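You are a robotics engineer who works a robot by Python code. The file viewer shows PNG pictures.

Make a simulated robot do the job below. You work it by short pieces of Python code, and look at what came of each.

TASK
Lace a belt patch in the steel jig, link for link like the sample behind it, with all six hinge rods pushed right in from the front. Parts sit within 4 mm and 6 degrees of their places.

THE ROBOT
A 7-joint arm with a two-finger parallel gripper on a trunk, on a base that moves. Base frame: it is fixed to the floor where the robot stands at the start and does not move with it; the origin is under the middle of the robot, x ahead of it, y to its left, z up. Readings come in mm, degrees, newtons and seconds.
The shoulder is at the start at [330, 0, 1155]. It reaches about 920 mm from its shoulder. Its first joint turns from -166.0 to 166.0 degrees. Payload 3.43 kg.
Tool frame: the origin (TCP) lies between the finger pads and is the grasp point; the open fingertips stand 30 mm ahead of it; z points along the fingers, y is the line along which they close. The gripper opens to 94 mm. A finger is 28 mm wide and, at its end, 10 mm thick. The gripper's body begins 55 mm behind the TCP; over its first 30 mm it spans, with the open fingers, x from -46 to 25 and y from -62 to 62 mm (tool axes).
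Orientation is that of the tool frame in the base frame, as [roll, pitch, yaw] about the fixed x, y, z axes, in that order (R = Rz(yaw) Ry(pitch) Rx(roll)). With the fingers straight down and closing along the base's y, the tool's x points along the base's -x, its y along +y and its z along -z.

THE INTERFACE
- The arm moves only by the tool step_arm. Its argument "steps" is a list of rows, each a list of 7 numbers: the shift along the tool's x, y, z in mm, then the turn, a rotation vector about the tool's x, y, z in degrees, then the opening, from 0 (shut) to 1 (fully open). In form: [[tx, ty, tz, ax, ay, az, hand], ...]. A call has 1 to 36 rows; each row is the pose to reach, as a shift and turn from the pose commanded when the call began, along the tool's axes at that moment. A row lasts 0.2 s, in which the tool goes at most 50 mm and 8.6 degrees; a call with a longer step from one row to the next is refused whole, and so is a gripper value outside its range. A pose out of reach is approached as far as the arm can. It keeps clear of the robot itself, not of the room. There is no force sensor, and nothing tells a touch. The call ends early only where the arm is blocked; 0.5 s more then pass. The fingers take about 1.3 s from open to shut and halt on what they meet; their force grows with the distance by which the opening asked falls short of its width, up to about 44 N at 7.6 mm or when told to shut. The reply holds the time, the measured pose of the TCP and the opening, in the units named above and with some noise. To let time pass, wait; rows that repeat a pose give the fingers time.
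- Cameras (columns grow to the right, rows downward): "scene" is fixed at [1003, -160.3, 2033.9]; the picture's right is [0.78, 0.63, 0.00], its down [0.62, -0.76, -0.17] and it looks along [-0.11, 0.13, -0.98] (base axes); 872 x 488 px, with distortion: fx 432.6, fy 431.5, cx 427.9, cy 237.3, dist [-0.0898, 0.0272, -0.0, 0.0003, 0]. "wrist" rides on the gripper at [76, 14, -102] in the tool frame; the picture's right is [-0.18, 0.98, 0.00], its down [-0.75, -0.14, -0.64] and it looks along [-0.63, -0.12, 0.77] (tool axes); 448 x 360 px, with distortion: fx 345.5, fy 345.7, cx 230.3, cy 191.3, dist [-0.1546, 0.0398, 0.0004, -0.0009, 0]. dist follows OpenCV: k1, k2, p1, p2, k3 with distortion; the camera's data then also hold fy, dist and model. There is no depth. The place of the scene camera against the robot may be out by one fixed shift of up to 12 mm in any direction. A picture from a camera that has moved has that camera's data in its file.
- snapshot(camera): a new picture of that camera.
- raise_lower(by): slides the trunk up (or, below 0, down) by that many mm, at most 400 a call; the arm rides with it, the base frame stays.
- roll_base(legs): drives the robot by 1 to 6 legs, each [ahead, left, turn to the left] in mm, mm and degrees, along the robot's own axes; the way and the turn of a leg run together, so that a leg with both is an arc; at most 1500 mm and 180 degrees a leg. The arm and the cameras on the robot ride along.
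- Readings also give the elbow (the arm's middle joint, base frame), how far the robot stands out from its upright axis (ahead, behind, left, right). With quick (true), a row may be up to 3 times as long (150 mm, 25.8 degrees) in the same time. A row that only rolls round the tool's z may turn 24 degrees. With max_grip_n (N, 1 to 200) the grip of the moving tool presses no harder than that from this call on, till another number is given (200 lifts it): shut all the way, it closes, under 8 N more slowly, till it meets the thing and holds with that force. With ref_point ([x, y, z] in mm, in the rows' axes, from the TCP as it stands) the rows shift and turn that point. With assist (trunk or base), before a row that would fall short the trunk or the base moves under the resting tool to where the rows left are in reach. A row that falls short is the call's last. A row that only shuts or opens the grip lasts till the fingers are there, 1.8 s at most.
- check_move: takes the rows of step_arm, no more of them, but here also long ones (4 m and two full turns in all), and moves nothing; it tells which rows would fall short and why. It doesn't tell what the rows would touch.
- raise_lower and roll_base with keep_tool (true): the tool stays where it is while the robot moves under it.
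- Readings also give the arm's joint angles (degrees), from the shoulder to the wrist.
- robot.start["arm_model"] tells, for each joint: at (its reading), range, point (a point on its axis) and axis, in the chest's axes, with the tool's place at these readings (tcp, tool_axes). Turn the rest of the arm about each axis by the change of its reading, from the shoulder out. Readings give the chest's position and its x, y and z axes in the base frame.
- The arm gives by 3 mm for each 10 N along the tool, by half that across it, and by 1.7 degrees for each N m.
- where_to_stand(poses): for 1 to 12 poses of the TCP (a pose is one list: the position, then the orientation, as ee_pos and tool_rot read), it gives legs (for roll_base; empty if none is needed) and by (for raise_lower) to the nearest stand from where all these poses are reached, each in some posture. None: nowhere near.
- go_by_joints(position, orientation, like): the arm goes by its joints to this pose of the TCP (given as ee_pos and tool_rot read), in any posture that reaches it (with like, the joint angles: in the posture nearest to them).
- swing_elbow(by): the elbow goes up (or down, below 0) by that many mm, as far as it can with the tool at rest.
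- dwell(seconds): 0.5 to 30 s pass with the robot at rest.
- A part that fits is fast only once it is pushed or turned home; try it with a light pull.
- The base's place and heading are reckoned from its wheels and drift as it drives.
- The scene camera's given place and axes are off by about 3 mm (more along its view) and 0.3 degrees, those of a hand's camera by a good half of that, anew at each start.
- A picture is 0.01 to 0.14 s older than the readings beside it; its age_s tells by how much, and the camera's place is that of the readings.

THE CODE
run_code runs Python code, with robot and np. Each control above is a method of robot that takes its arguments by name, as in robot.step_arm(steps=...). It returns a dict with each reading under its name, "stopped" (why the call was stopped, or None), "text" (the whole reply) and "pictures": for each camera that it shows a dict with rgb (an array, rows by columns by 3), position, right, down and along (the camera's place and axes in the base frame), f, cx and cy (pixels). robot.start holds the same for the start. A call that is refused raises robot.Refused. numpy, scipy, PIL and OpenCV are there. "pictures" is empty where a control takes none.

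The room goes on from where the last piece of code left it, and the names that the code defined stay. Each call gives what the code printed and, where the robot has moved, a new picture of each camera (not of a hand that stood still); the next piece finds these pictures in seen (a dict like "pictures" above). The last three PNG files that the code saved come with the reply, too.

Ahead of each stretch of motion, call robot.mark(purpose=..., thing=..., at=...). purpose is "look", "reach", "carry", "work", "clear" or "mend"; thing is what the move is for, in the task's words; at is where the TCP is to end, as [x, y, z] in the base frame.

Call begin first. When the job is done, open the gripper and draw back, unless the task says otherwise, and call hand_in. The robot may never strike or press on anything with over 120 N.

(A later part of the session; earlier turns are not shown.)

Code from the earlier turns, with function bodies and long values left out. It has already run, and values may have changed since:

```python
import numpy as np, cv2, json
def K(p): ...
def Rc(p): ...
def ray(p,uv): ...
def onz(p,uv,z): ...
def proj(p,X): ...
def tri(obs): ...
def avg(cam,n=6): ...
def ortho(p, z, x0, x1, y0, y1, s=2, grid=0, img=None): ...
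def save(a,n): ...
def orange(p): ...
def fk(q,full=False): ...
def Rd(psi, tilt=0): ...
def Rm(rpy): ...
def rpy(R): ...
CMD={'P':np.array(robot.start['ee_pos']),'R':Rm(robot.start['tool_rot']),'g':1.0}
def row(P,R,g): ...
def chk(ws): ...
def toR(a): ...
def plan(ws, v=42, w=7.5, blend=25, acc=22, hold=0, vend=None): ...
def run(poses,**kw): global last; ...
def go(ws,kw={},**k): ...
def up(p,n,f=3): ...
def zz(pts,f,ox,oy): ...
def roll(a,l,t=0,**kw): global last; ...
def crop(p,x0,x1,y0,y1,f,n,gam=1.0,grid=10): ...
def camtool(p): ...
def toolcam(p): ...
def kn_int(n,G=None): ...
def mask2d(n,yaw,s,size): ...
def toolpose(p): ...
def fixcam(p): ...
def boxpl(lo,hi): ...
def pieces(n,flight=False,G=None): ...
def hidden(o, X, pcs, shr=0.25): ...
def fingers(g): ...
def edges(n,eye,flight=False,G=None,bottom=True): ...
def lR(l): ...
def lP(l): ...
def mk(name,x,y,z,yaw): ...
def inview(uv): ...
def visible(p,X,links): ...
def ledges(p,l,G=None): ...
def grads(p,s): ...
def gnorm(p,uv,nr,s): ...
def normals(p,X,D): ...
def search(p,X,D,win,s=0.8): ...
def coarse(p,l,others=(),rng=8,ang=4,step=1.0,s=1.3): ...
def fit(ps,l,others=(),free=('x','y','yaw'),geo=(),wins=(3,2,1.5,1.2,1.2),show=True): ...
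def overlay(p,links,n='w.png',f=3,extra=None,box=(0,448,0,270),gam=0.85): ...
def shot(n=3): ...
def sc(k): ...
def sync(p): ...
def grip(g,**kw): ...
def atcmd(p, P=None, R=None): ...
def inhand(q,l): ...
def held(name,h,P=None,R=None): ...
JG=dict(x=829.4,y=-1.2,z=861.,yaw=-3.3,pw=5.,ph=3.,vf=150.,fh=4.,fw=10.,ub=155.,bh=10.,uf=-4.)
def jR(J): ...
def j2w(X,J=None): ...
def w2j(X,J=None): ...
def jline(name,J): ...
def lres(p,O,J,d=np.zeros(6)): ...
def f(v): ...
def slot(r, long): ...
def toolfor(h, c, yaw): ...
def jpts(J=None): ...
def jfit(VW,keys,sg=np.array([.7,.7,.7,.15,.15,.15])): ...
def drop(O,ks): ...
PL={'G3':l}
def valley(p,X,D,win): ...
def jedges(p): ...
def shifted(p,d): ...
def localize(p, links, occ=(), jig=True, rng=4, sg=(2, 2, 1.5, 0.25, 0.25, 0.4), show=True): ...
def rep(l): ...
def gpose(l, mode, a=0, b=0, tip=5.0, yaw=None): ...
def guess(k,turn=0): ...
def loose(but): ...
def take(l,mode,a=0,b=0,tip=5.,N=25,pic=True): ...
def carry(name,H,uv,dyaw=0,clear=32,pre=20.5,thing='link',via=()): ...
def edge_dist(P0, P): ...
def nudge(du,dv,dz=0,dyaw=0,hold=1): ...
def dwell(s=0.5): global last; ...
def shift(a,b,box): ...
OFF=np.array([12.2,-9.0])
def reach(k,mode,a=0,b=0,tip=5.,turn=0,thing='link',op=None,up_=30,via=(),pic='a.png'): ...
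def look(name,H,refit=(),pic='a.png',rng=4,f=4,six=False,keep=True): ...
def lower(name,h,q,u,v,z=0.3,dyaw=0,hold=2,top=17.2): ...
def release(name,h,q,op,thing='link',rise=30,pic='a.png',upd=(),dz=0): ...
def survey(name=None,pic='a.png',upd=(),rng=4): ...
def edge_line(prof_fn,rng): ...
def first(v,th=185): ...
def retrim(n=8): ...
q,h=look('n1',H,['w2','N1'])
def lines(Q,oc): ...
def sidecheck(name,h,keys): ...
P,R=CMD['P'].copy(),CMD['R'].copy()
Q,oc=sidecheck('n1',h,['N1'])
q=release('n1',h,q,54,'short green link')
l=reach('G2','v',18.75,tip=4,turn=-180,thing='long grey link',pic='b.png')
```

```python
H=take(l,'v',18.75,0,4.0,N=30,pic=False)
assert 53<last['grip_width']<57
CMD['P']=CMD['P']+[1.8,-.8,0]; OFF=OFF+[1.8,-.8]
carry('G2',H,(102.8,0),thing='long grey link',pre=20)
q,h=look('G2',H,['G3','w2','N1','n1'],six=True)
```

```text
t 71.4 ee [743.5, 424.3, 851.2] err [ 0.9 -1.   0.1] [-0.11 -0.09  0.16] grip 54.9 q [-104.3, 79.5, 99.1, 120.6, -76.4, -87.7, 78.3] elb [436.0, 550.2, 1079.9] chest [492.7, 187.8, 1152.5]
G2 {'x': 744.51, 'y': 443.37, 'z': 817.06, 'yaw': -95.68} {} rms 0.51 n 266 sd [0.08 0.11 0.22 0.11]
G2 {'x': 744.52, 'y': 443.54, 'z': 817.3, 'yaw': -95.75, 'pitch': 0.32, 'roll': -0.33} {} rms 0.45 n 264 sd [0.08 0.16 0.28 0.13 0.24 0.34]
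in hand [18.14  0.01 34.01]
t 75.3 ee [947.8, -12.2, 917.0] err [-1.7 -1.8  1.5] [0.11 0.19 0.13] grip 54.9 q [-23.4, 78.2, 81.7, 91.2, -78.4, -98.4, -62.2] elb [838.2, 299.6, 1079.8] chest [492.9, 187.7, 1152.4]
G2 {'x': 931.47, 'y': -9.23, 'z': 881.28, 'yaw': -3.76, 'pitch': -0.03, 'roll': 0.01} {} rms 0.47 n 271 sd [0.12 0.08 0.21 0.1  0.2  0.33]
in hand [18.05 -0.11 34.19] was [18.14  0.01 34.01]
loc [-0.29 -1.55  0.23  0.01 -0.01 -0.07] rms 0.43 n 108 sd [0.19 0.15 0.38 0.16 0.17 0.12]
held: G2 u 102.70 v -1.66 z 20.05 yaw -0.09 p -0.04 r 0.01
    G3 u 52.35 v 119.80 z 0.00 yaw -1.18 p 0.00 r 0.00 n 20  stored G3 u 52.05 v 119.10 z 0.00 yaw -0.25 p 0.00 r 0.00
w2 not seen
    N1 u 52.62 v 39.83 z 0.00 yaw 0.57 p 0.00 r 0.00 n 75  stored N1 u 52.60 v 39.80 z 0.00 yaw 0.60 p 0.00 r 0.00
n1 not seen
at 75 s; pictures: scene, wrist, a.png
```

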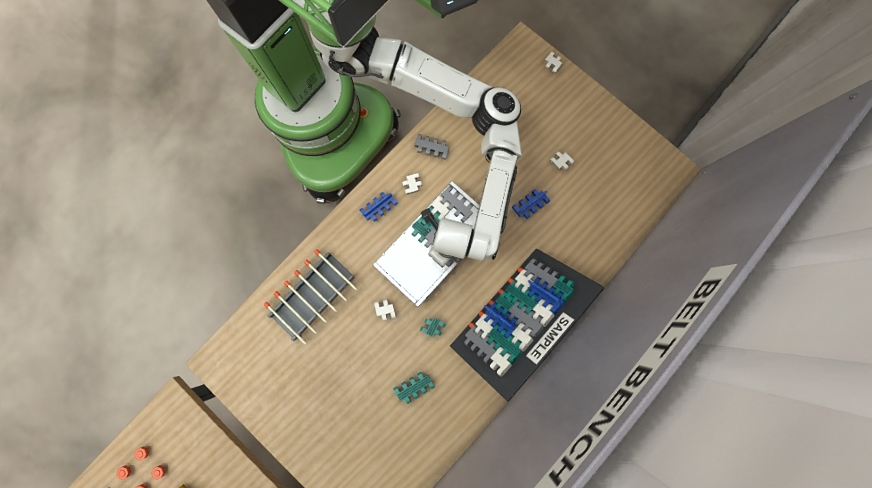

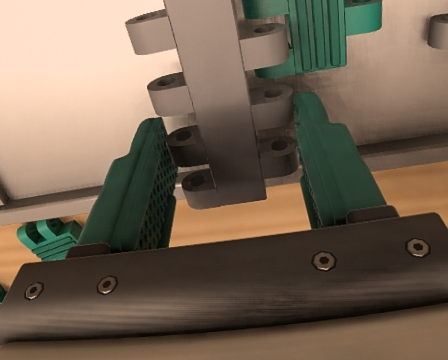

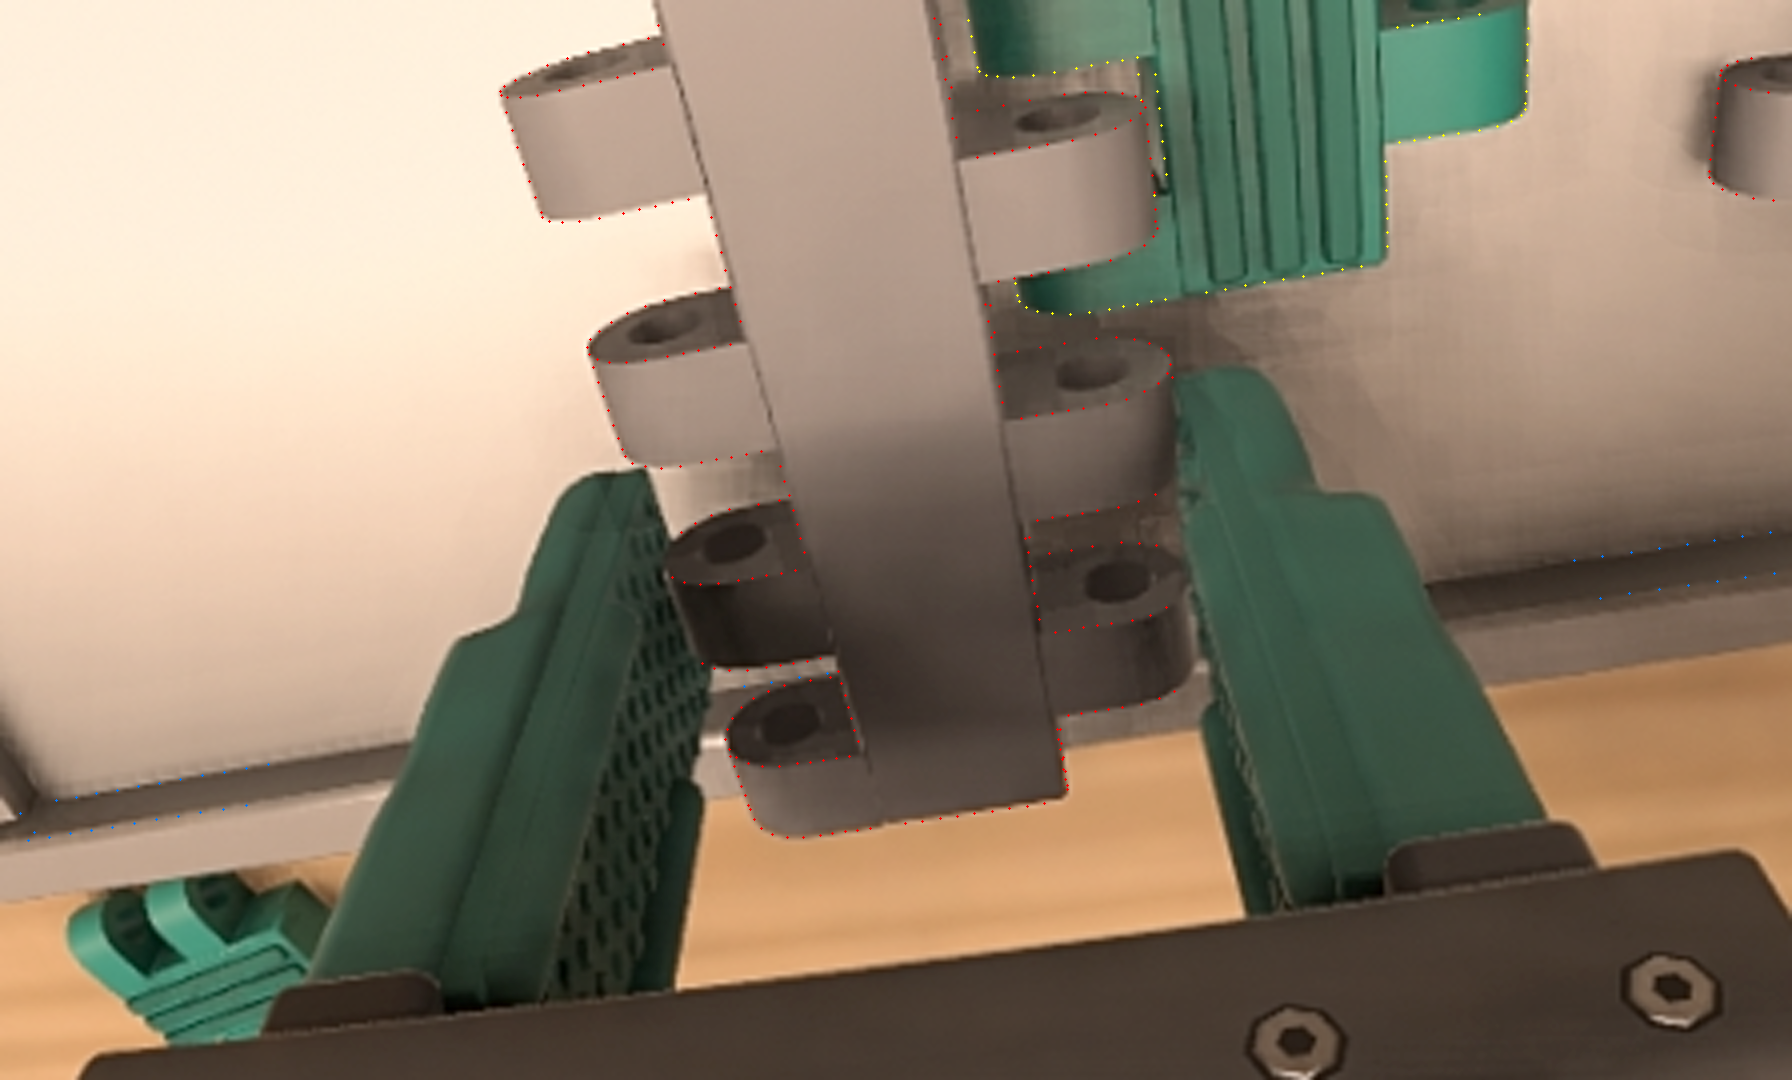

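```python
lower('G2',h,q,102.8,-.1,top=17.8)
q,h=look('G2',h,['N1'],rng=2,six=True)
```

```text
shift [  0.2    1.58 -19.75] yaw 0.09
t 77.8 ee [949.4, -8.8, 903.8] err [-0.3 -0.   8.1] [-0.11 -0.19  0.04] grip 54.9 q [-24.0, 77.7, 83.2, 91.4, -77.6, -96.8, -62.0] elb [838.9, 301.7, 1077.1] chest [492.3, 187.8, 1152.6]
G2 {'x': 932.59, 'y': -7.68, 'z': 859.84, 'yaw': -3.72, 'pitch': -6.79, 'roll': 0.15} {} rms 0.55 n 274 sd [0.16 0.12 0.28 0.14 0.28 0.46]
in hand [17.13 -0.05 35.88] was [18.05 -0.11 34.19]
loc [ 0.38 -0.62  5.61 -0.04 -0.09 -0.39] rms 0.70 n 92 sd [0.38 0.3  0.8  0.32 0.39 0.26]
held: G2 u 104.38 v 1.00 z 3.96 yaw -0.36 p -6.88 r 0.12
    N1 u 52.53 v 39.88 z 0.00 yaw 0.65 p 0.00 r 0.00 n 85  stored N1 u 52.60 v 39.80 z 0.00 yaw 0.60 p 0.00 r 0.00
at 78 s; pictures: scene, wrist, a.png
```

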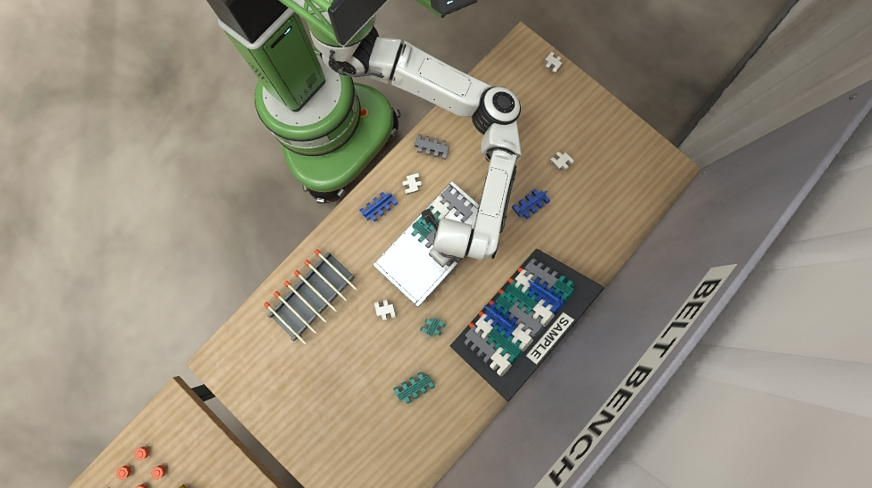

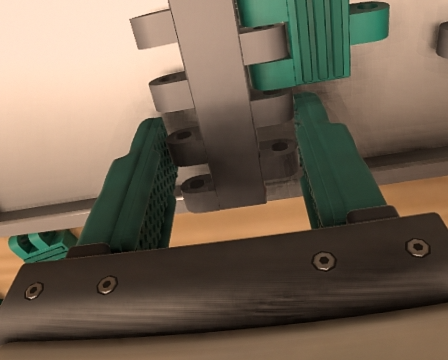

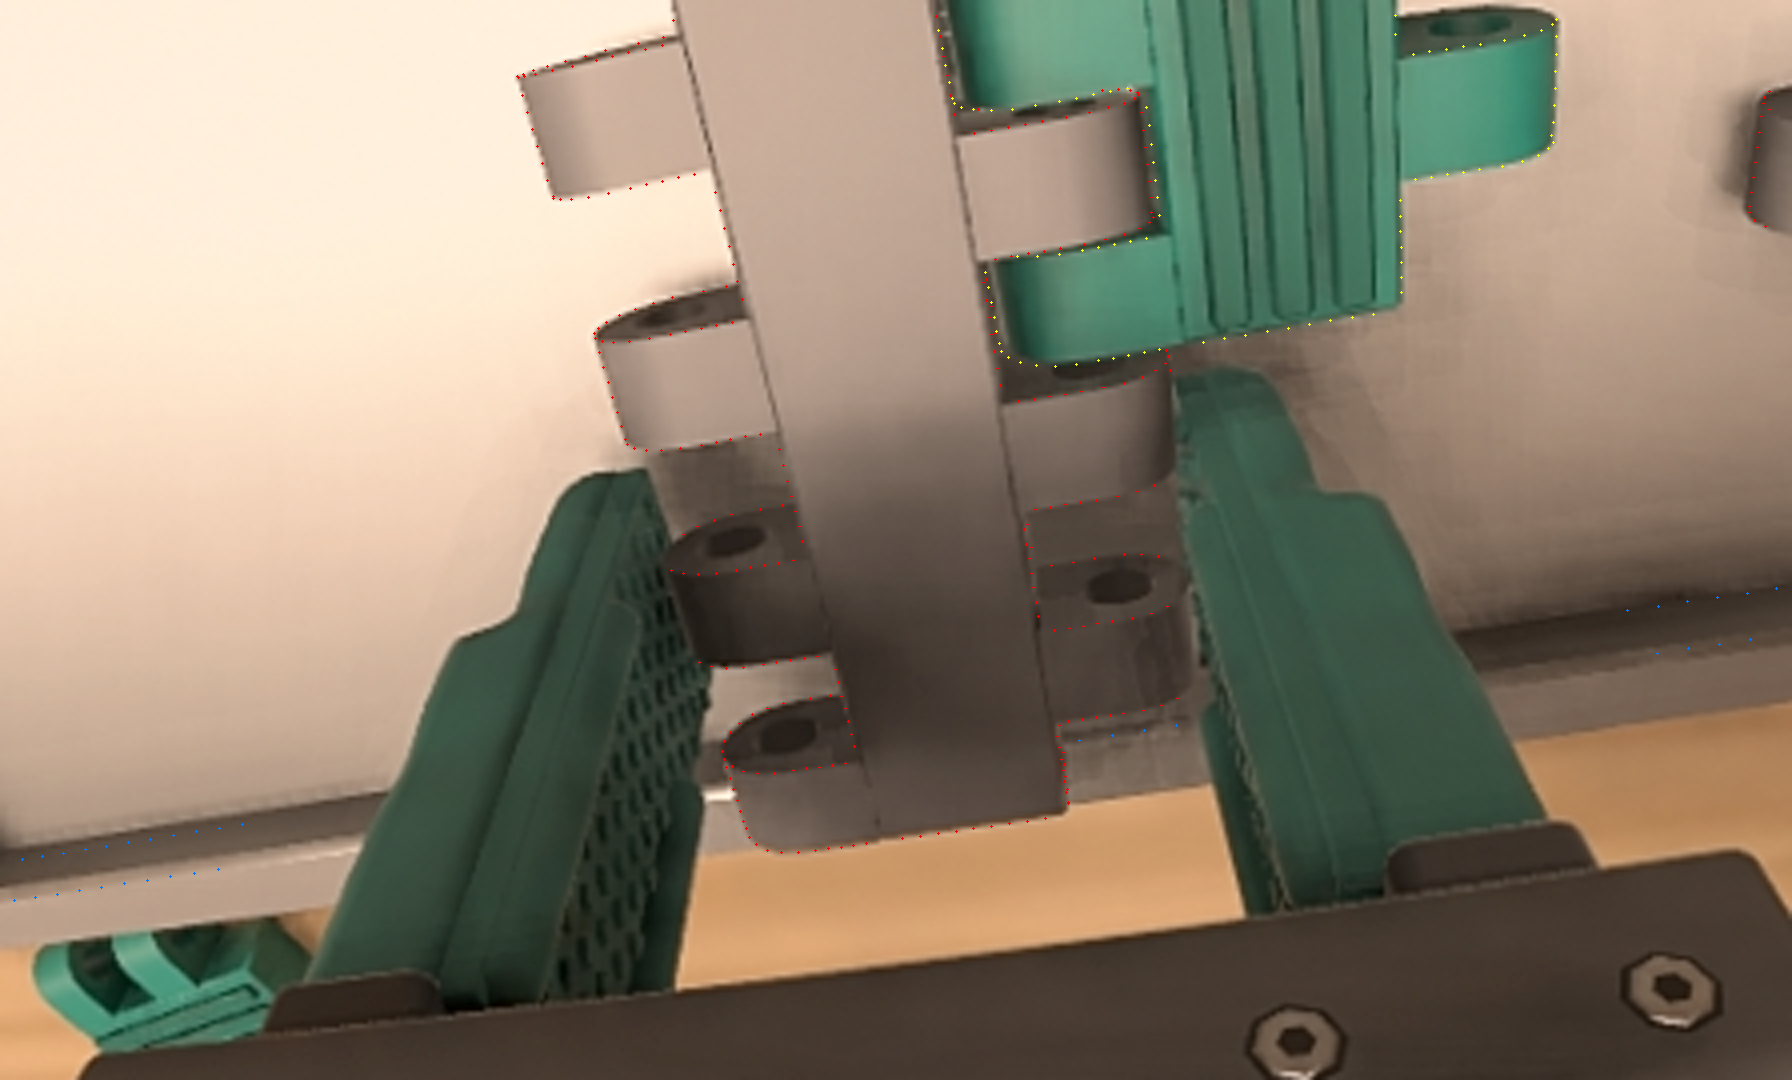

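```python
robot.mark(purpose='mend',thing='long grey link',at=(CMD['P']+[-2.5,0,0]).round().tolist())
P,R=CMD['P'].copy(),CMD['R'].copy()
run([(P+jR(JG)@[a,0,b],R,0.) for a,b in ((0,2.5),(0,5),(-.6,5.5),(-1.5,5.5),(-2.4,5.3),(-2.8,4.5),(-2.8,3),(-2.7,1.5),(-2.5,0),(-2.4,-.8),(-2.4,-.8),(-2.4,-.8))])
hl=(np.array([18.05,-.1,34.2]),H[1])
W=shot(); Q=atcmd(W)
for p0 in (0,-3,-6):
    m=held('G2',hl,Q['TP'],Q['TR']); m['pitch']=p0; m['z']+=p0*.3; m=fit(Q,m,free=('x','y','z','yaw','pitch','roll'))
crop(W,0,448,0,270,4,'a.png',.85,0)
```

```text
t 80.3 ee [948.2, -9.2, 898.6] err [ 0.9 -0.6  3.7] [-0.06  0.61  0.14] grip 54.9 q [-24.0, 77.0, 83.4, 91.1, -77.5, -96.8, -61.8] elb [837.2, 301.0, 1070.9] chest [492.8, 187.7, 1152.4]
G2 {'x': 929.54, 'y': -7.47, 'z': 860.65, 'yaw': -3.81, 'pitch': -2.41, 'roll': 0.31} {} rms 0.52 n 258 sd [0.15 0.12 0.26 0.14 0.25 0.41]
G2 {'x': 929.54, 'y': -7.47, 'z': 860.65, 'yaw': -3.81, 'pitch': -2.41, 'roll': 0.31} {} rms 0.52 n 258 sd [0.15 0.12 0.26 0.14 0.25 0.41]
G2 {'x': 929.54, 'y': -7.47, 'z': 860.65, 'yaw': -3.81, 'pitch': -2.4, 'roll': 0.31} {} rms 0.52 n 258 sd [0.15 0.12 0.26 0.14 0.25 0.41]
at 80 s; pictures: scene, wrist, a.png
```

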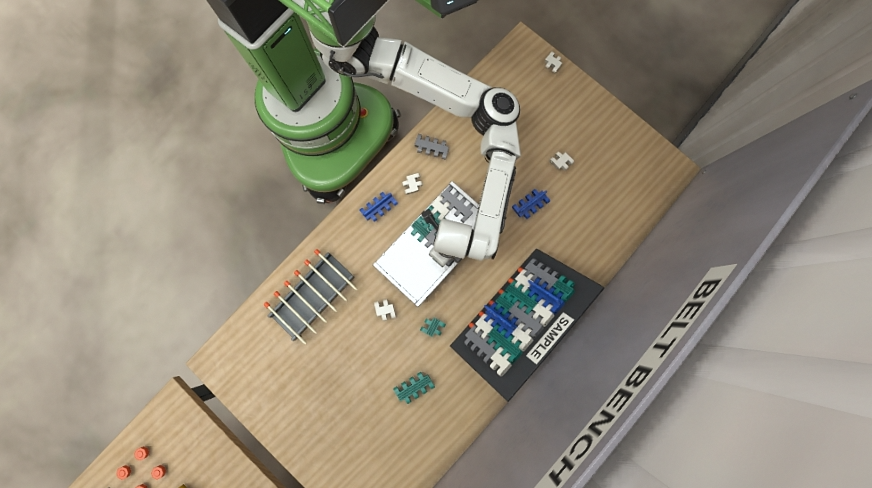

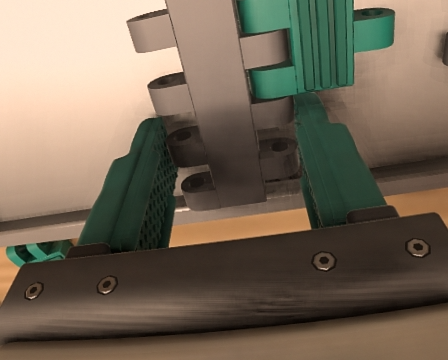

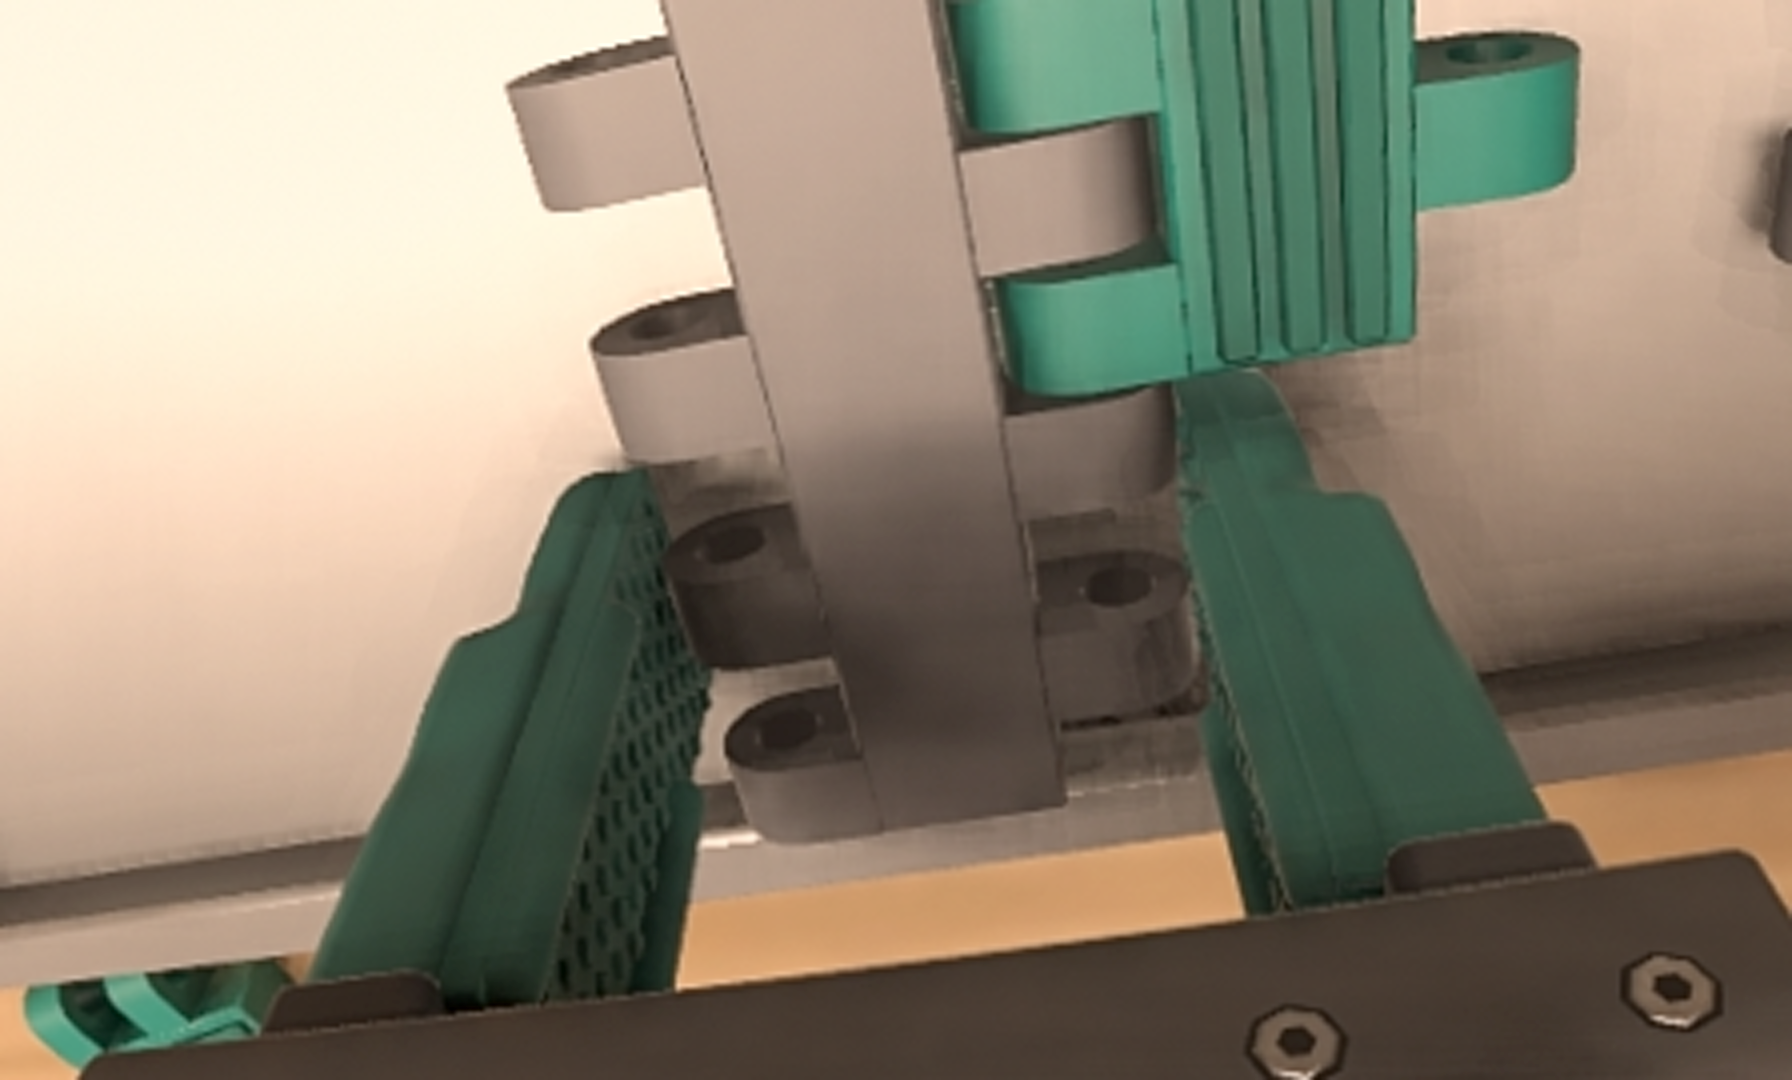

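```python
robot.mark(purpose='clear',thing='long grey link',at=(CMD['P']+[0,0,32]).round().tolist())
P,R=CMD['P']+[0,0,2],CMD['R'].copy()
run([(P,R,0.),(P,R,65/94)]+plan([(P+[0,0,32],R,65/94)],v=20,acc=8,hold=1)[0:0])
go([(P+[0,0,32],R,65/94)],v=20,acc=8,hold=2)
PL['G2']=mk('G2',*j2w([100.4,0.3,0]),JG['yaw']); PL['N1']=mk('N1',*j2w([51.4,39.8,0]),JG['yaw']); PL['n1']=mk('n1',*j2w([26.2,-.4,0]),JG['yaw'])
def allfit(Q,keys,six=(),pic='a.png',occ=()):
    out={}
    for k in keys:
        oo=[out.get(kk,v) for kk,v in PL.items() if kk!=k]+list(occ)
        X,D=ledges(Q,PL[k])
        if visible(Q,X,oo+[PL[k]]).sum()<20: continue
        a=coarse(Q,PL[k],oo,rng=2.5,ang=0,step=.5); a=fit(Q,a,oo,free=('x','y','z','yaw','pitch','roll') if k in six else ('x','y','yaw'),show=False); out[k]=a; print(rep(a),'n',a['N'],'rms %.2f'%a['rms'])
    if pic: overlay(Q,list({**PL,**out}.values())+list(occ),pic,4,extra=jpts())
    return out
W=shot(); Q=atcmd(W); out=allfit(Q,['G2','N1','G3','w2','n1'],six=['G2']); lines(Q,list(out.values()))
```

```text
t 81.3 ee [946.5, -7.9, 897.4] err [-0.8  0.7  0.5] [-0.2   0.01  0.04] grip 65.3 q [-24.3, 76.9, 83.5, 91.8, -77.1, -96.6, -62.1] elb [837.8, 303.9, 1073.5] chest [492.9, 187.7, 1152.3]
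t 82.7 ee [945.8, -7.5, 930.4] err [-1.5  1.1  1.5] [-0.2   0.01  0.04] grip 65.3 q [-23.9, 79.9, 81.5, 92.1, -80.1, -98.5, -62.8] elb [840.1, 302.9, 1092.3] chest [492.9, 187.7, 1152.1]
G2 u 101.20 v 1.36 z -0.72 yaw 0.09 p -0.40 r 0.75 n 264 rms 0.43
N1 u 51.22 v 40.85 z 0.00 yaw 0.31 p 0.00 r 0.00 n 82 rms 0.39
G3 u 51.67 v 120.35 z 0.00 yaw -1.17 p 0.00 r 0.00 n 33 rms 0.36
back [[153.1, -144.5], [153.1, -140.7], [153.1, -136.8], [153.1, -132.9], [153.1, -129.1], [153.1, -125.2], [153.0, -121.3], [153.1, -117.5], [153.3, -39.2], [153.3, -35.3], [153.3, -31.4], [153.1, 12.1], [153.1, 16.0], [153.1, 19.9], [155.3, 23.8], [153.1, 27.6], [153.3, 31.5], [151.9, 35.3], [151.2, 96.8], [153.1, 101.1], [153.1, 105.0], [153.2, 108.9], [153.2, 112.7], [153.2, 116.6], [153.0, 120.4]]
at 83 s; pictures: scene, wrist, a.png
```

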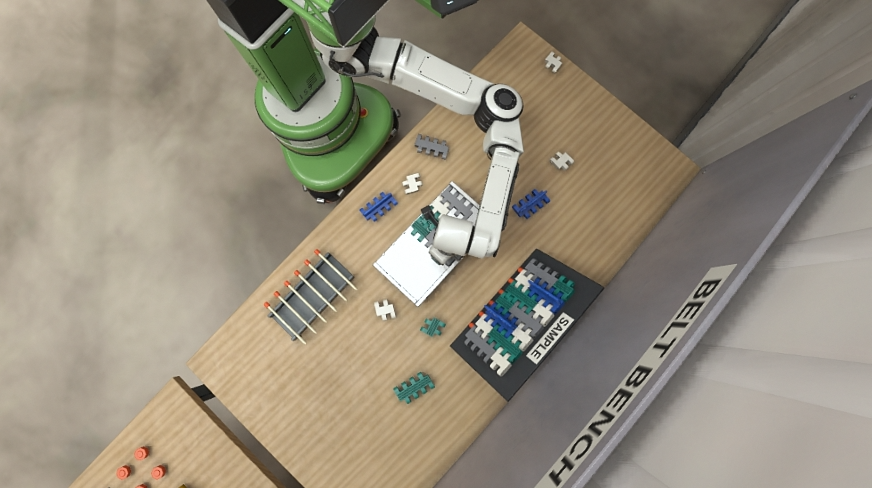

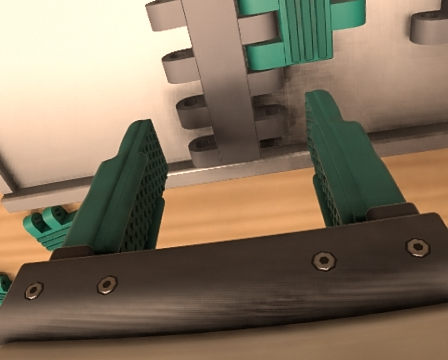

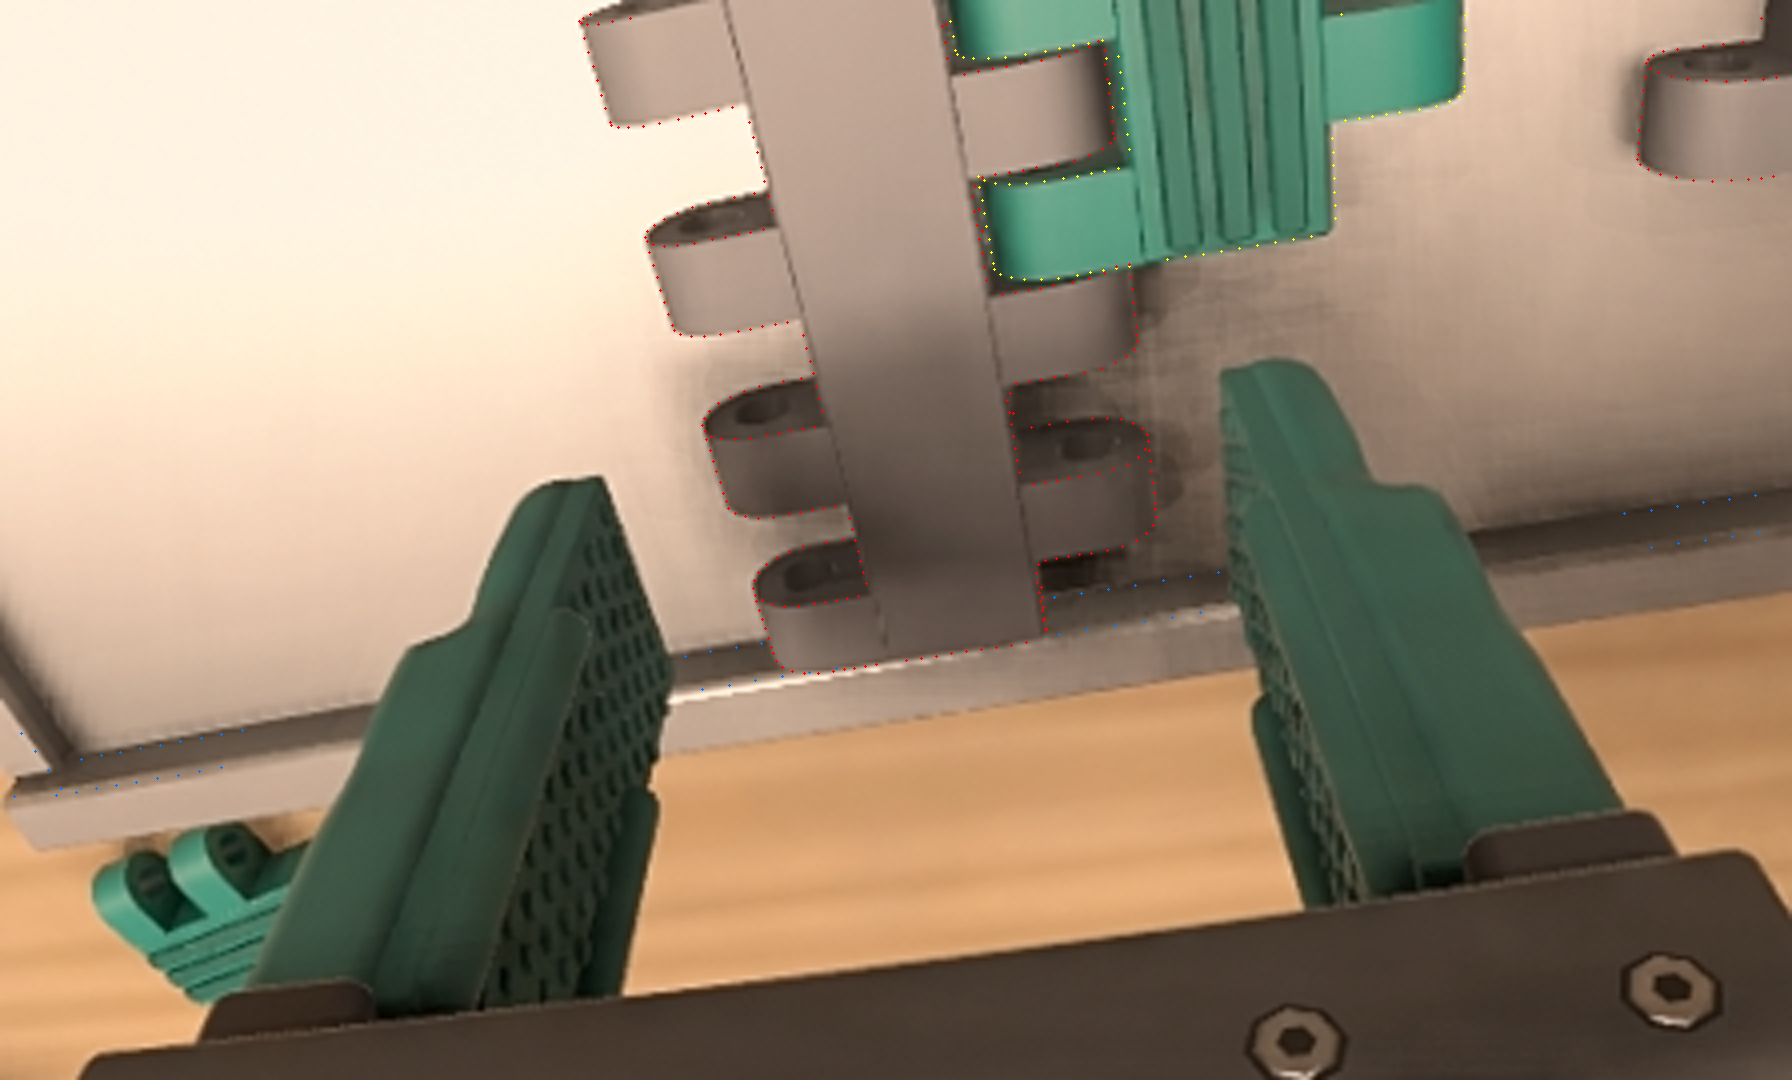

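```python
PL['G2']=mk('G2',*j2w([101.8,0.3,0]),JG['yaw']+.1); PL['N1']=mk('N1',*j2w([52.0,39.8,0]),JG['yaw']+.3); PL['G3']=mk('G3',*j2w([52.4,119.2,0]),JG['yaw']-.1); PL['n1']=mk('n1',*j2w([27.0,-.4,0]),JG['yaw']); PL['w2']=mk('w2',*j2w([27.3,79.6,0]),JG['yaw'])
l=reach('w3','u',0,0,10.6,thing='short white link',pic='b.png',up_=26)
H=take(l,'u',0,0,10.6,pic=True)
```

```text
t 86.3 ee [1042.8, 426.3, 882.8] err [-1.1  1.9 -0.9] [-0.1   0.01 -0.  ] grip 72.2 q [-58.2, 79.2, 82.8, 63.4, -77.3, -91.4, 4.1] elb [715.9, 483.0, 1090.0] chest [492.6, 187.5, 1152.1]
w3 {'x': 1043.4, 'y': 422.73, 'z': 818.12, 'yaw': 82.3} {} rms 0.53 n 191 sd [0.35 0.14 0.62 0.22]
guess 1043.9380234505863 424.4428810720268 81.7
t 89.2 ee [1042.0, 424.5, 860.2] err [-1.4  1.8  1.5] [-0.3   0.04  0.4 ] grip 48.5 q [-58.1, 77.0, 83.3, 62.9, -75.6, -89.9, 3.3] elb [712.8, 478.2, 1072.3] chest [492.5, 187.4, 1152.1]
w3 {'x': 1043.93, 'y': 422.64, 'z': 816.81, 'yaw': 82.04} {} rms 0.57 n 158 sd [0.31 0.12 0.52 0.2 ]
w3 {'x': 1044.01, 'y': 422.64, 'z': 816.68, 'yaw': 82.09, 'pitch': -0.12, 'roll': -1.1} {} rms 0.48 n 155 sd [0.36 0.15 0.51 0.18 0.55 0.68]
in hand [-0.54 -0.02 41.91]
at 89 s; pictures: scene, wrist, b.png, a.png
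```

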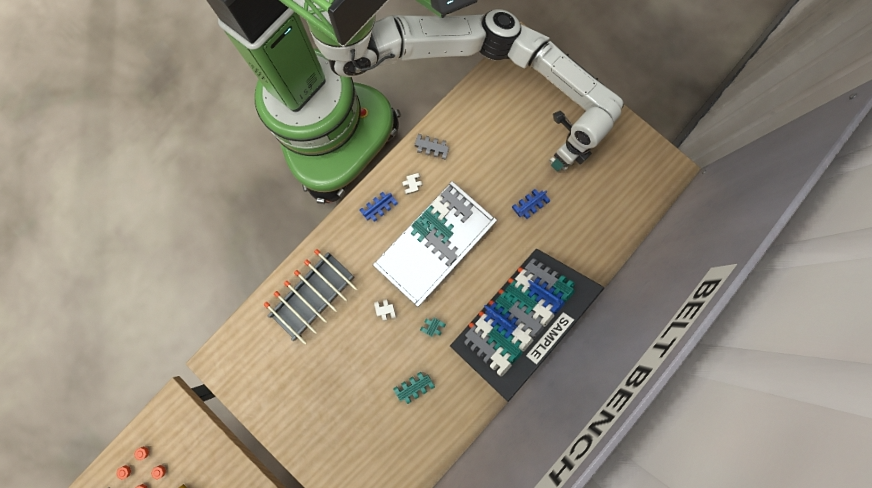

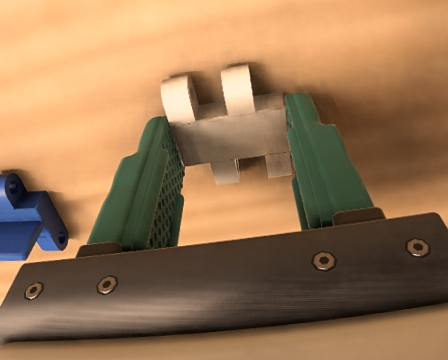

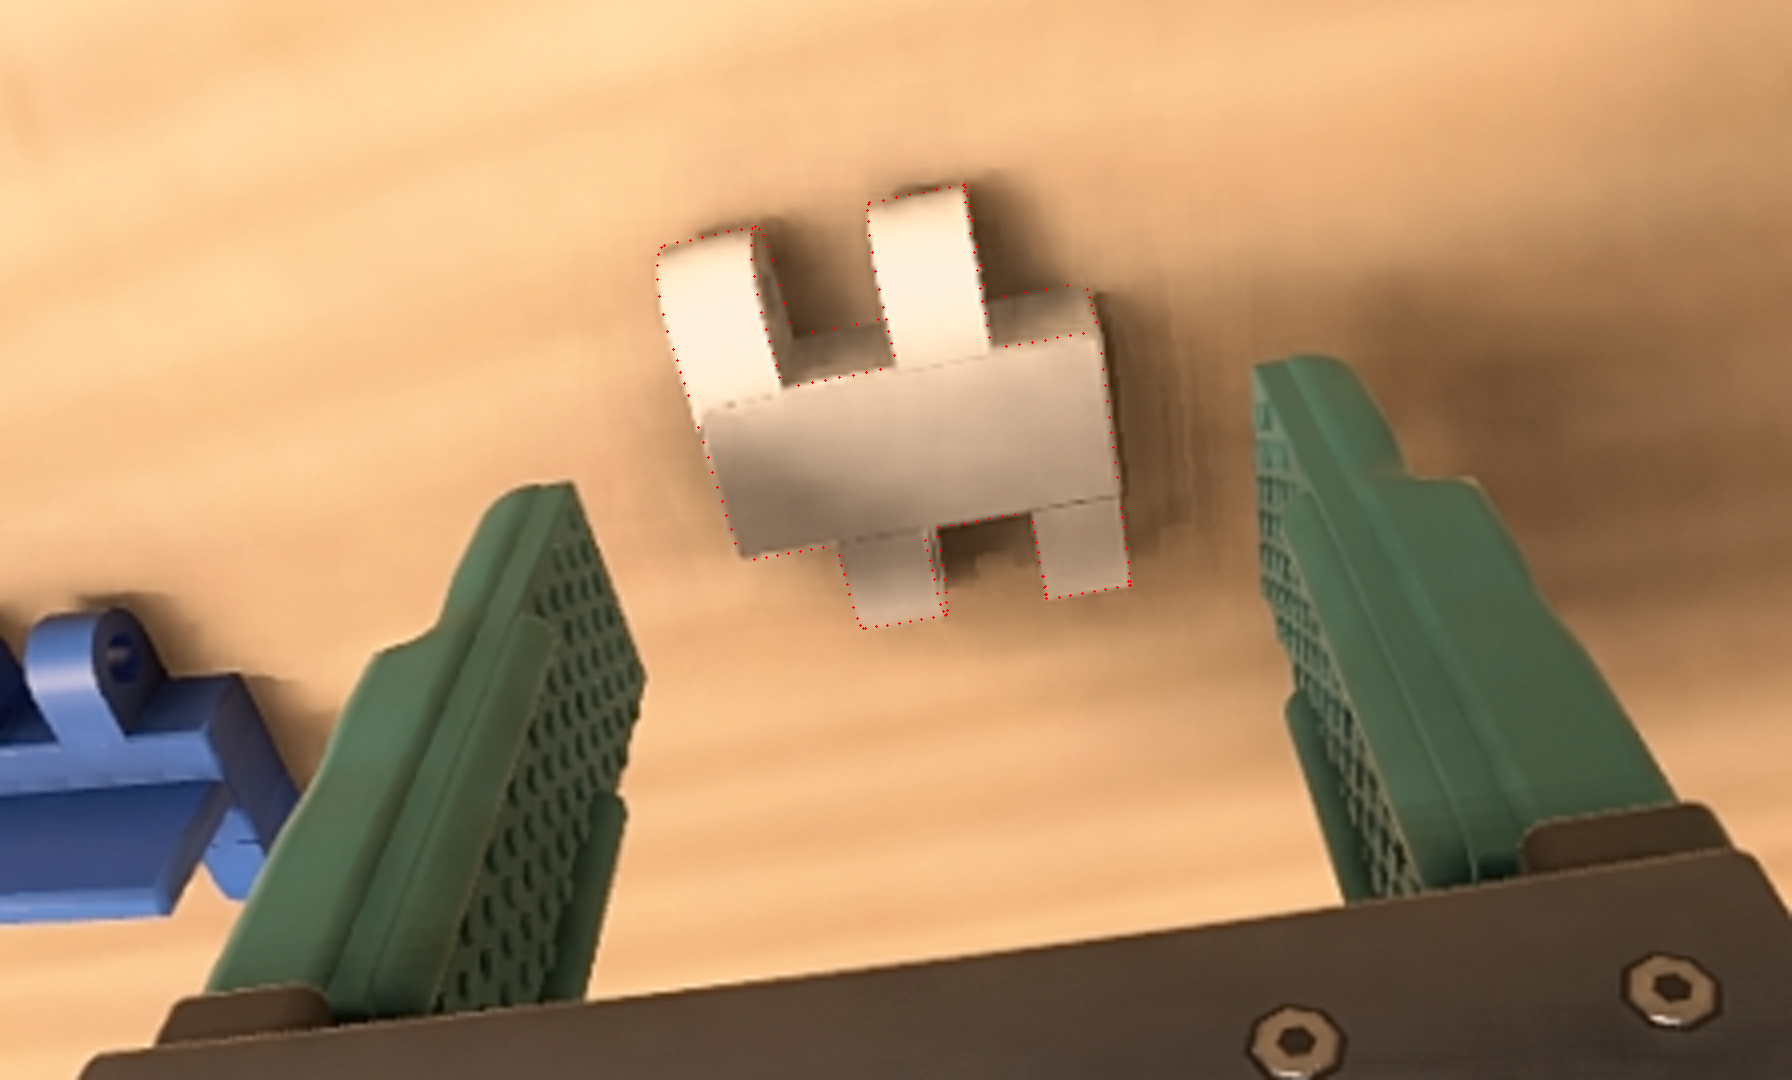

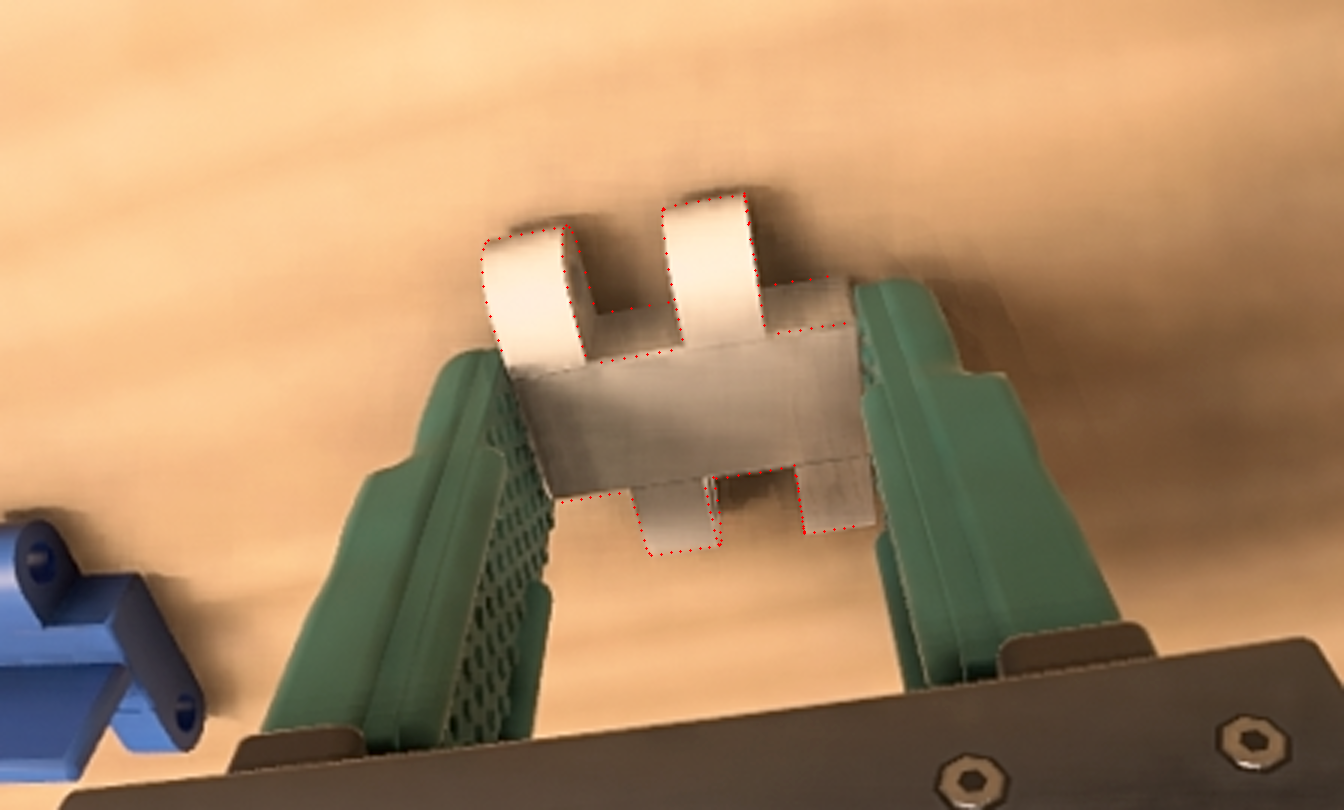

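```python
P,R=toolfor(H,j2w([126.8,40,20]),JG['yaw']+180); chk([(CMD['P']+[0,0,40],CMD['R']),(P,R)])
carry('w3',H,(126.8,40.2),dyaw=180,thing='short white link',pre=20.5)
q,h=look('w3',H,['G2','N1'])
```

```text
every row is in reach
t 93.3 ee [957.0, 29.5, 924.2] err [-0.9  0.6  0.3] [ 0.   -0.   -0.11] grip 48.5 q [-28.6, 78.0, 80.5, 92.9, -78.3, -99.9, -148.7] elb [828.4, 329.2, 1077.5] chest [492.3, 188.3, 1150.9]
w3 {'x': 958.04, 'y': 29.51, 'z': 881.4, 'yaw': 176.31} {} rms 0.51 n 151 sd [0.11 0.38 0.62 0.21]
in hand [-0.62 -0.09 42.48] was [-0.54 -0.02 41.91]
loc [ 0.96 -2.37 -0.46  0.11 -0.56 -0.37] rms 0.58 n 387 sd [0.26 0.27 0.41 0.24 0.3  0.1 ]
held: w3 u 128.36 v 38.04 z 19.76 yaw -0.35 p 0.55 r -0.15
    G2 u 101.71 v 0.34 z 0.00 yaw -0.24 p 0.00 r 0.00 n 166  stored G2 u 101.80 v 0.30 z 0.00 yaw 0.10 p 0.00 r 0.00
    N1 u 52.12 v 39.84 z 0.00 yaw 0.23 p 0.00 r 0.00 n 135  stored N1 u 52.00 v 39.80 z 0.00 yaw 0.30 p 0.00 r 0.00
at 93 s; pictures: scene, wrist, a.png
```

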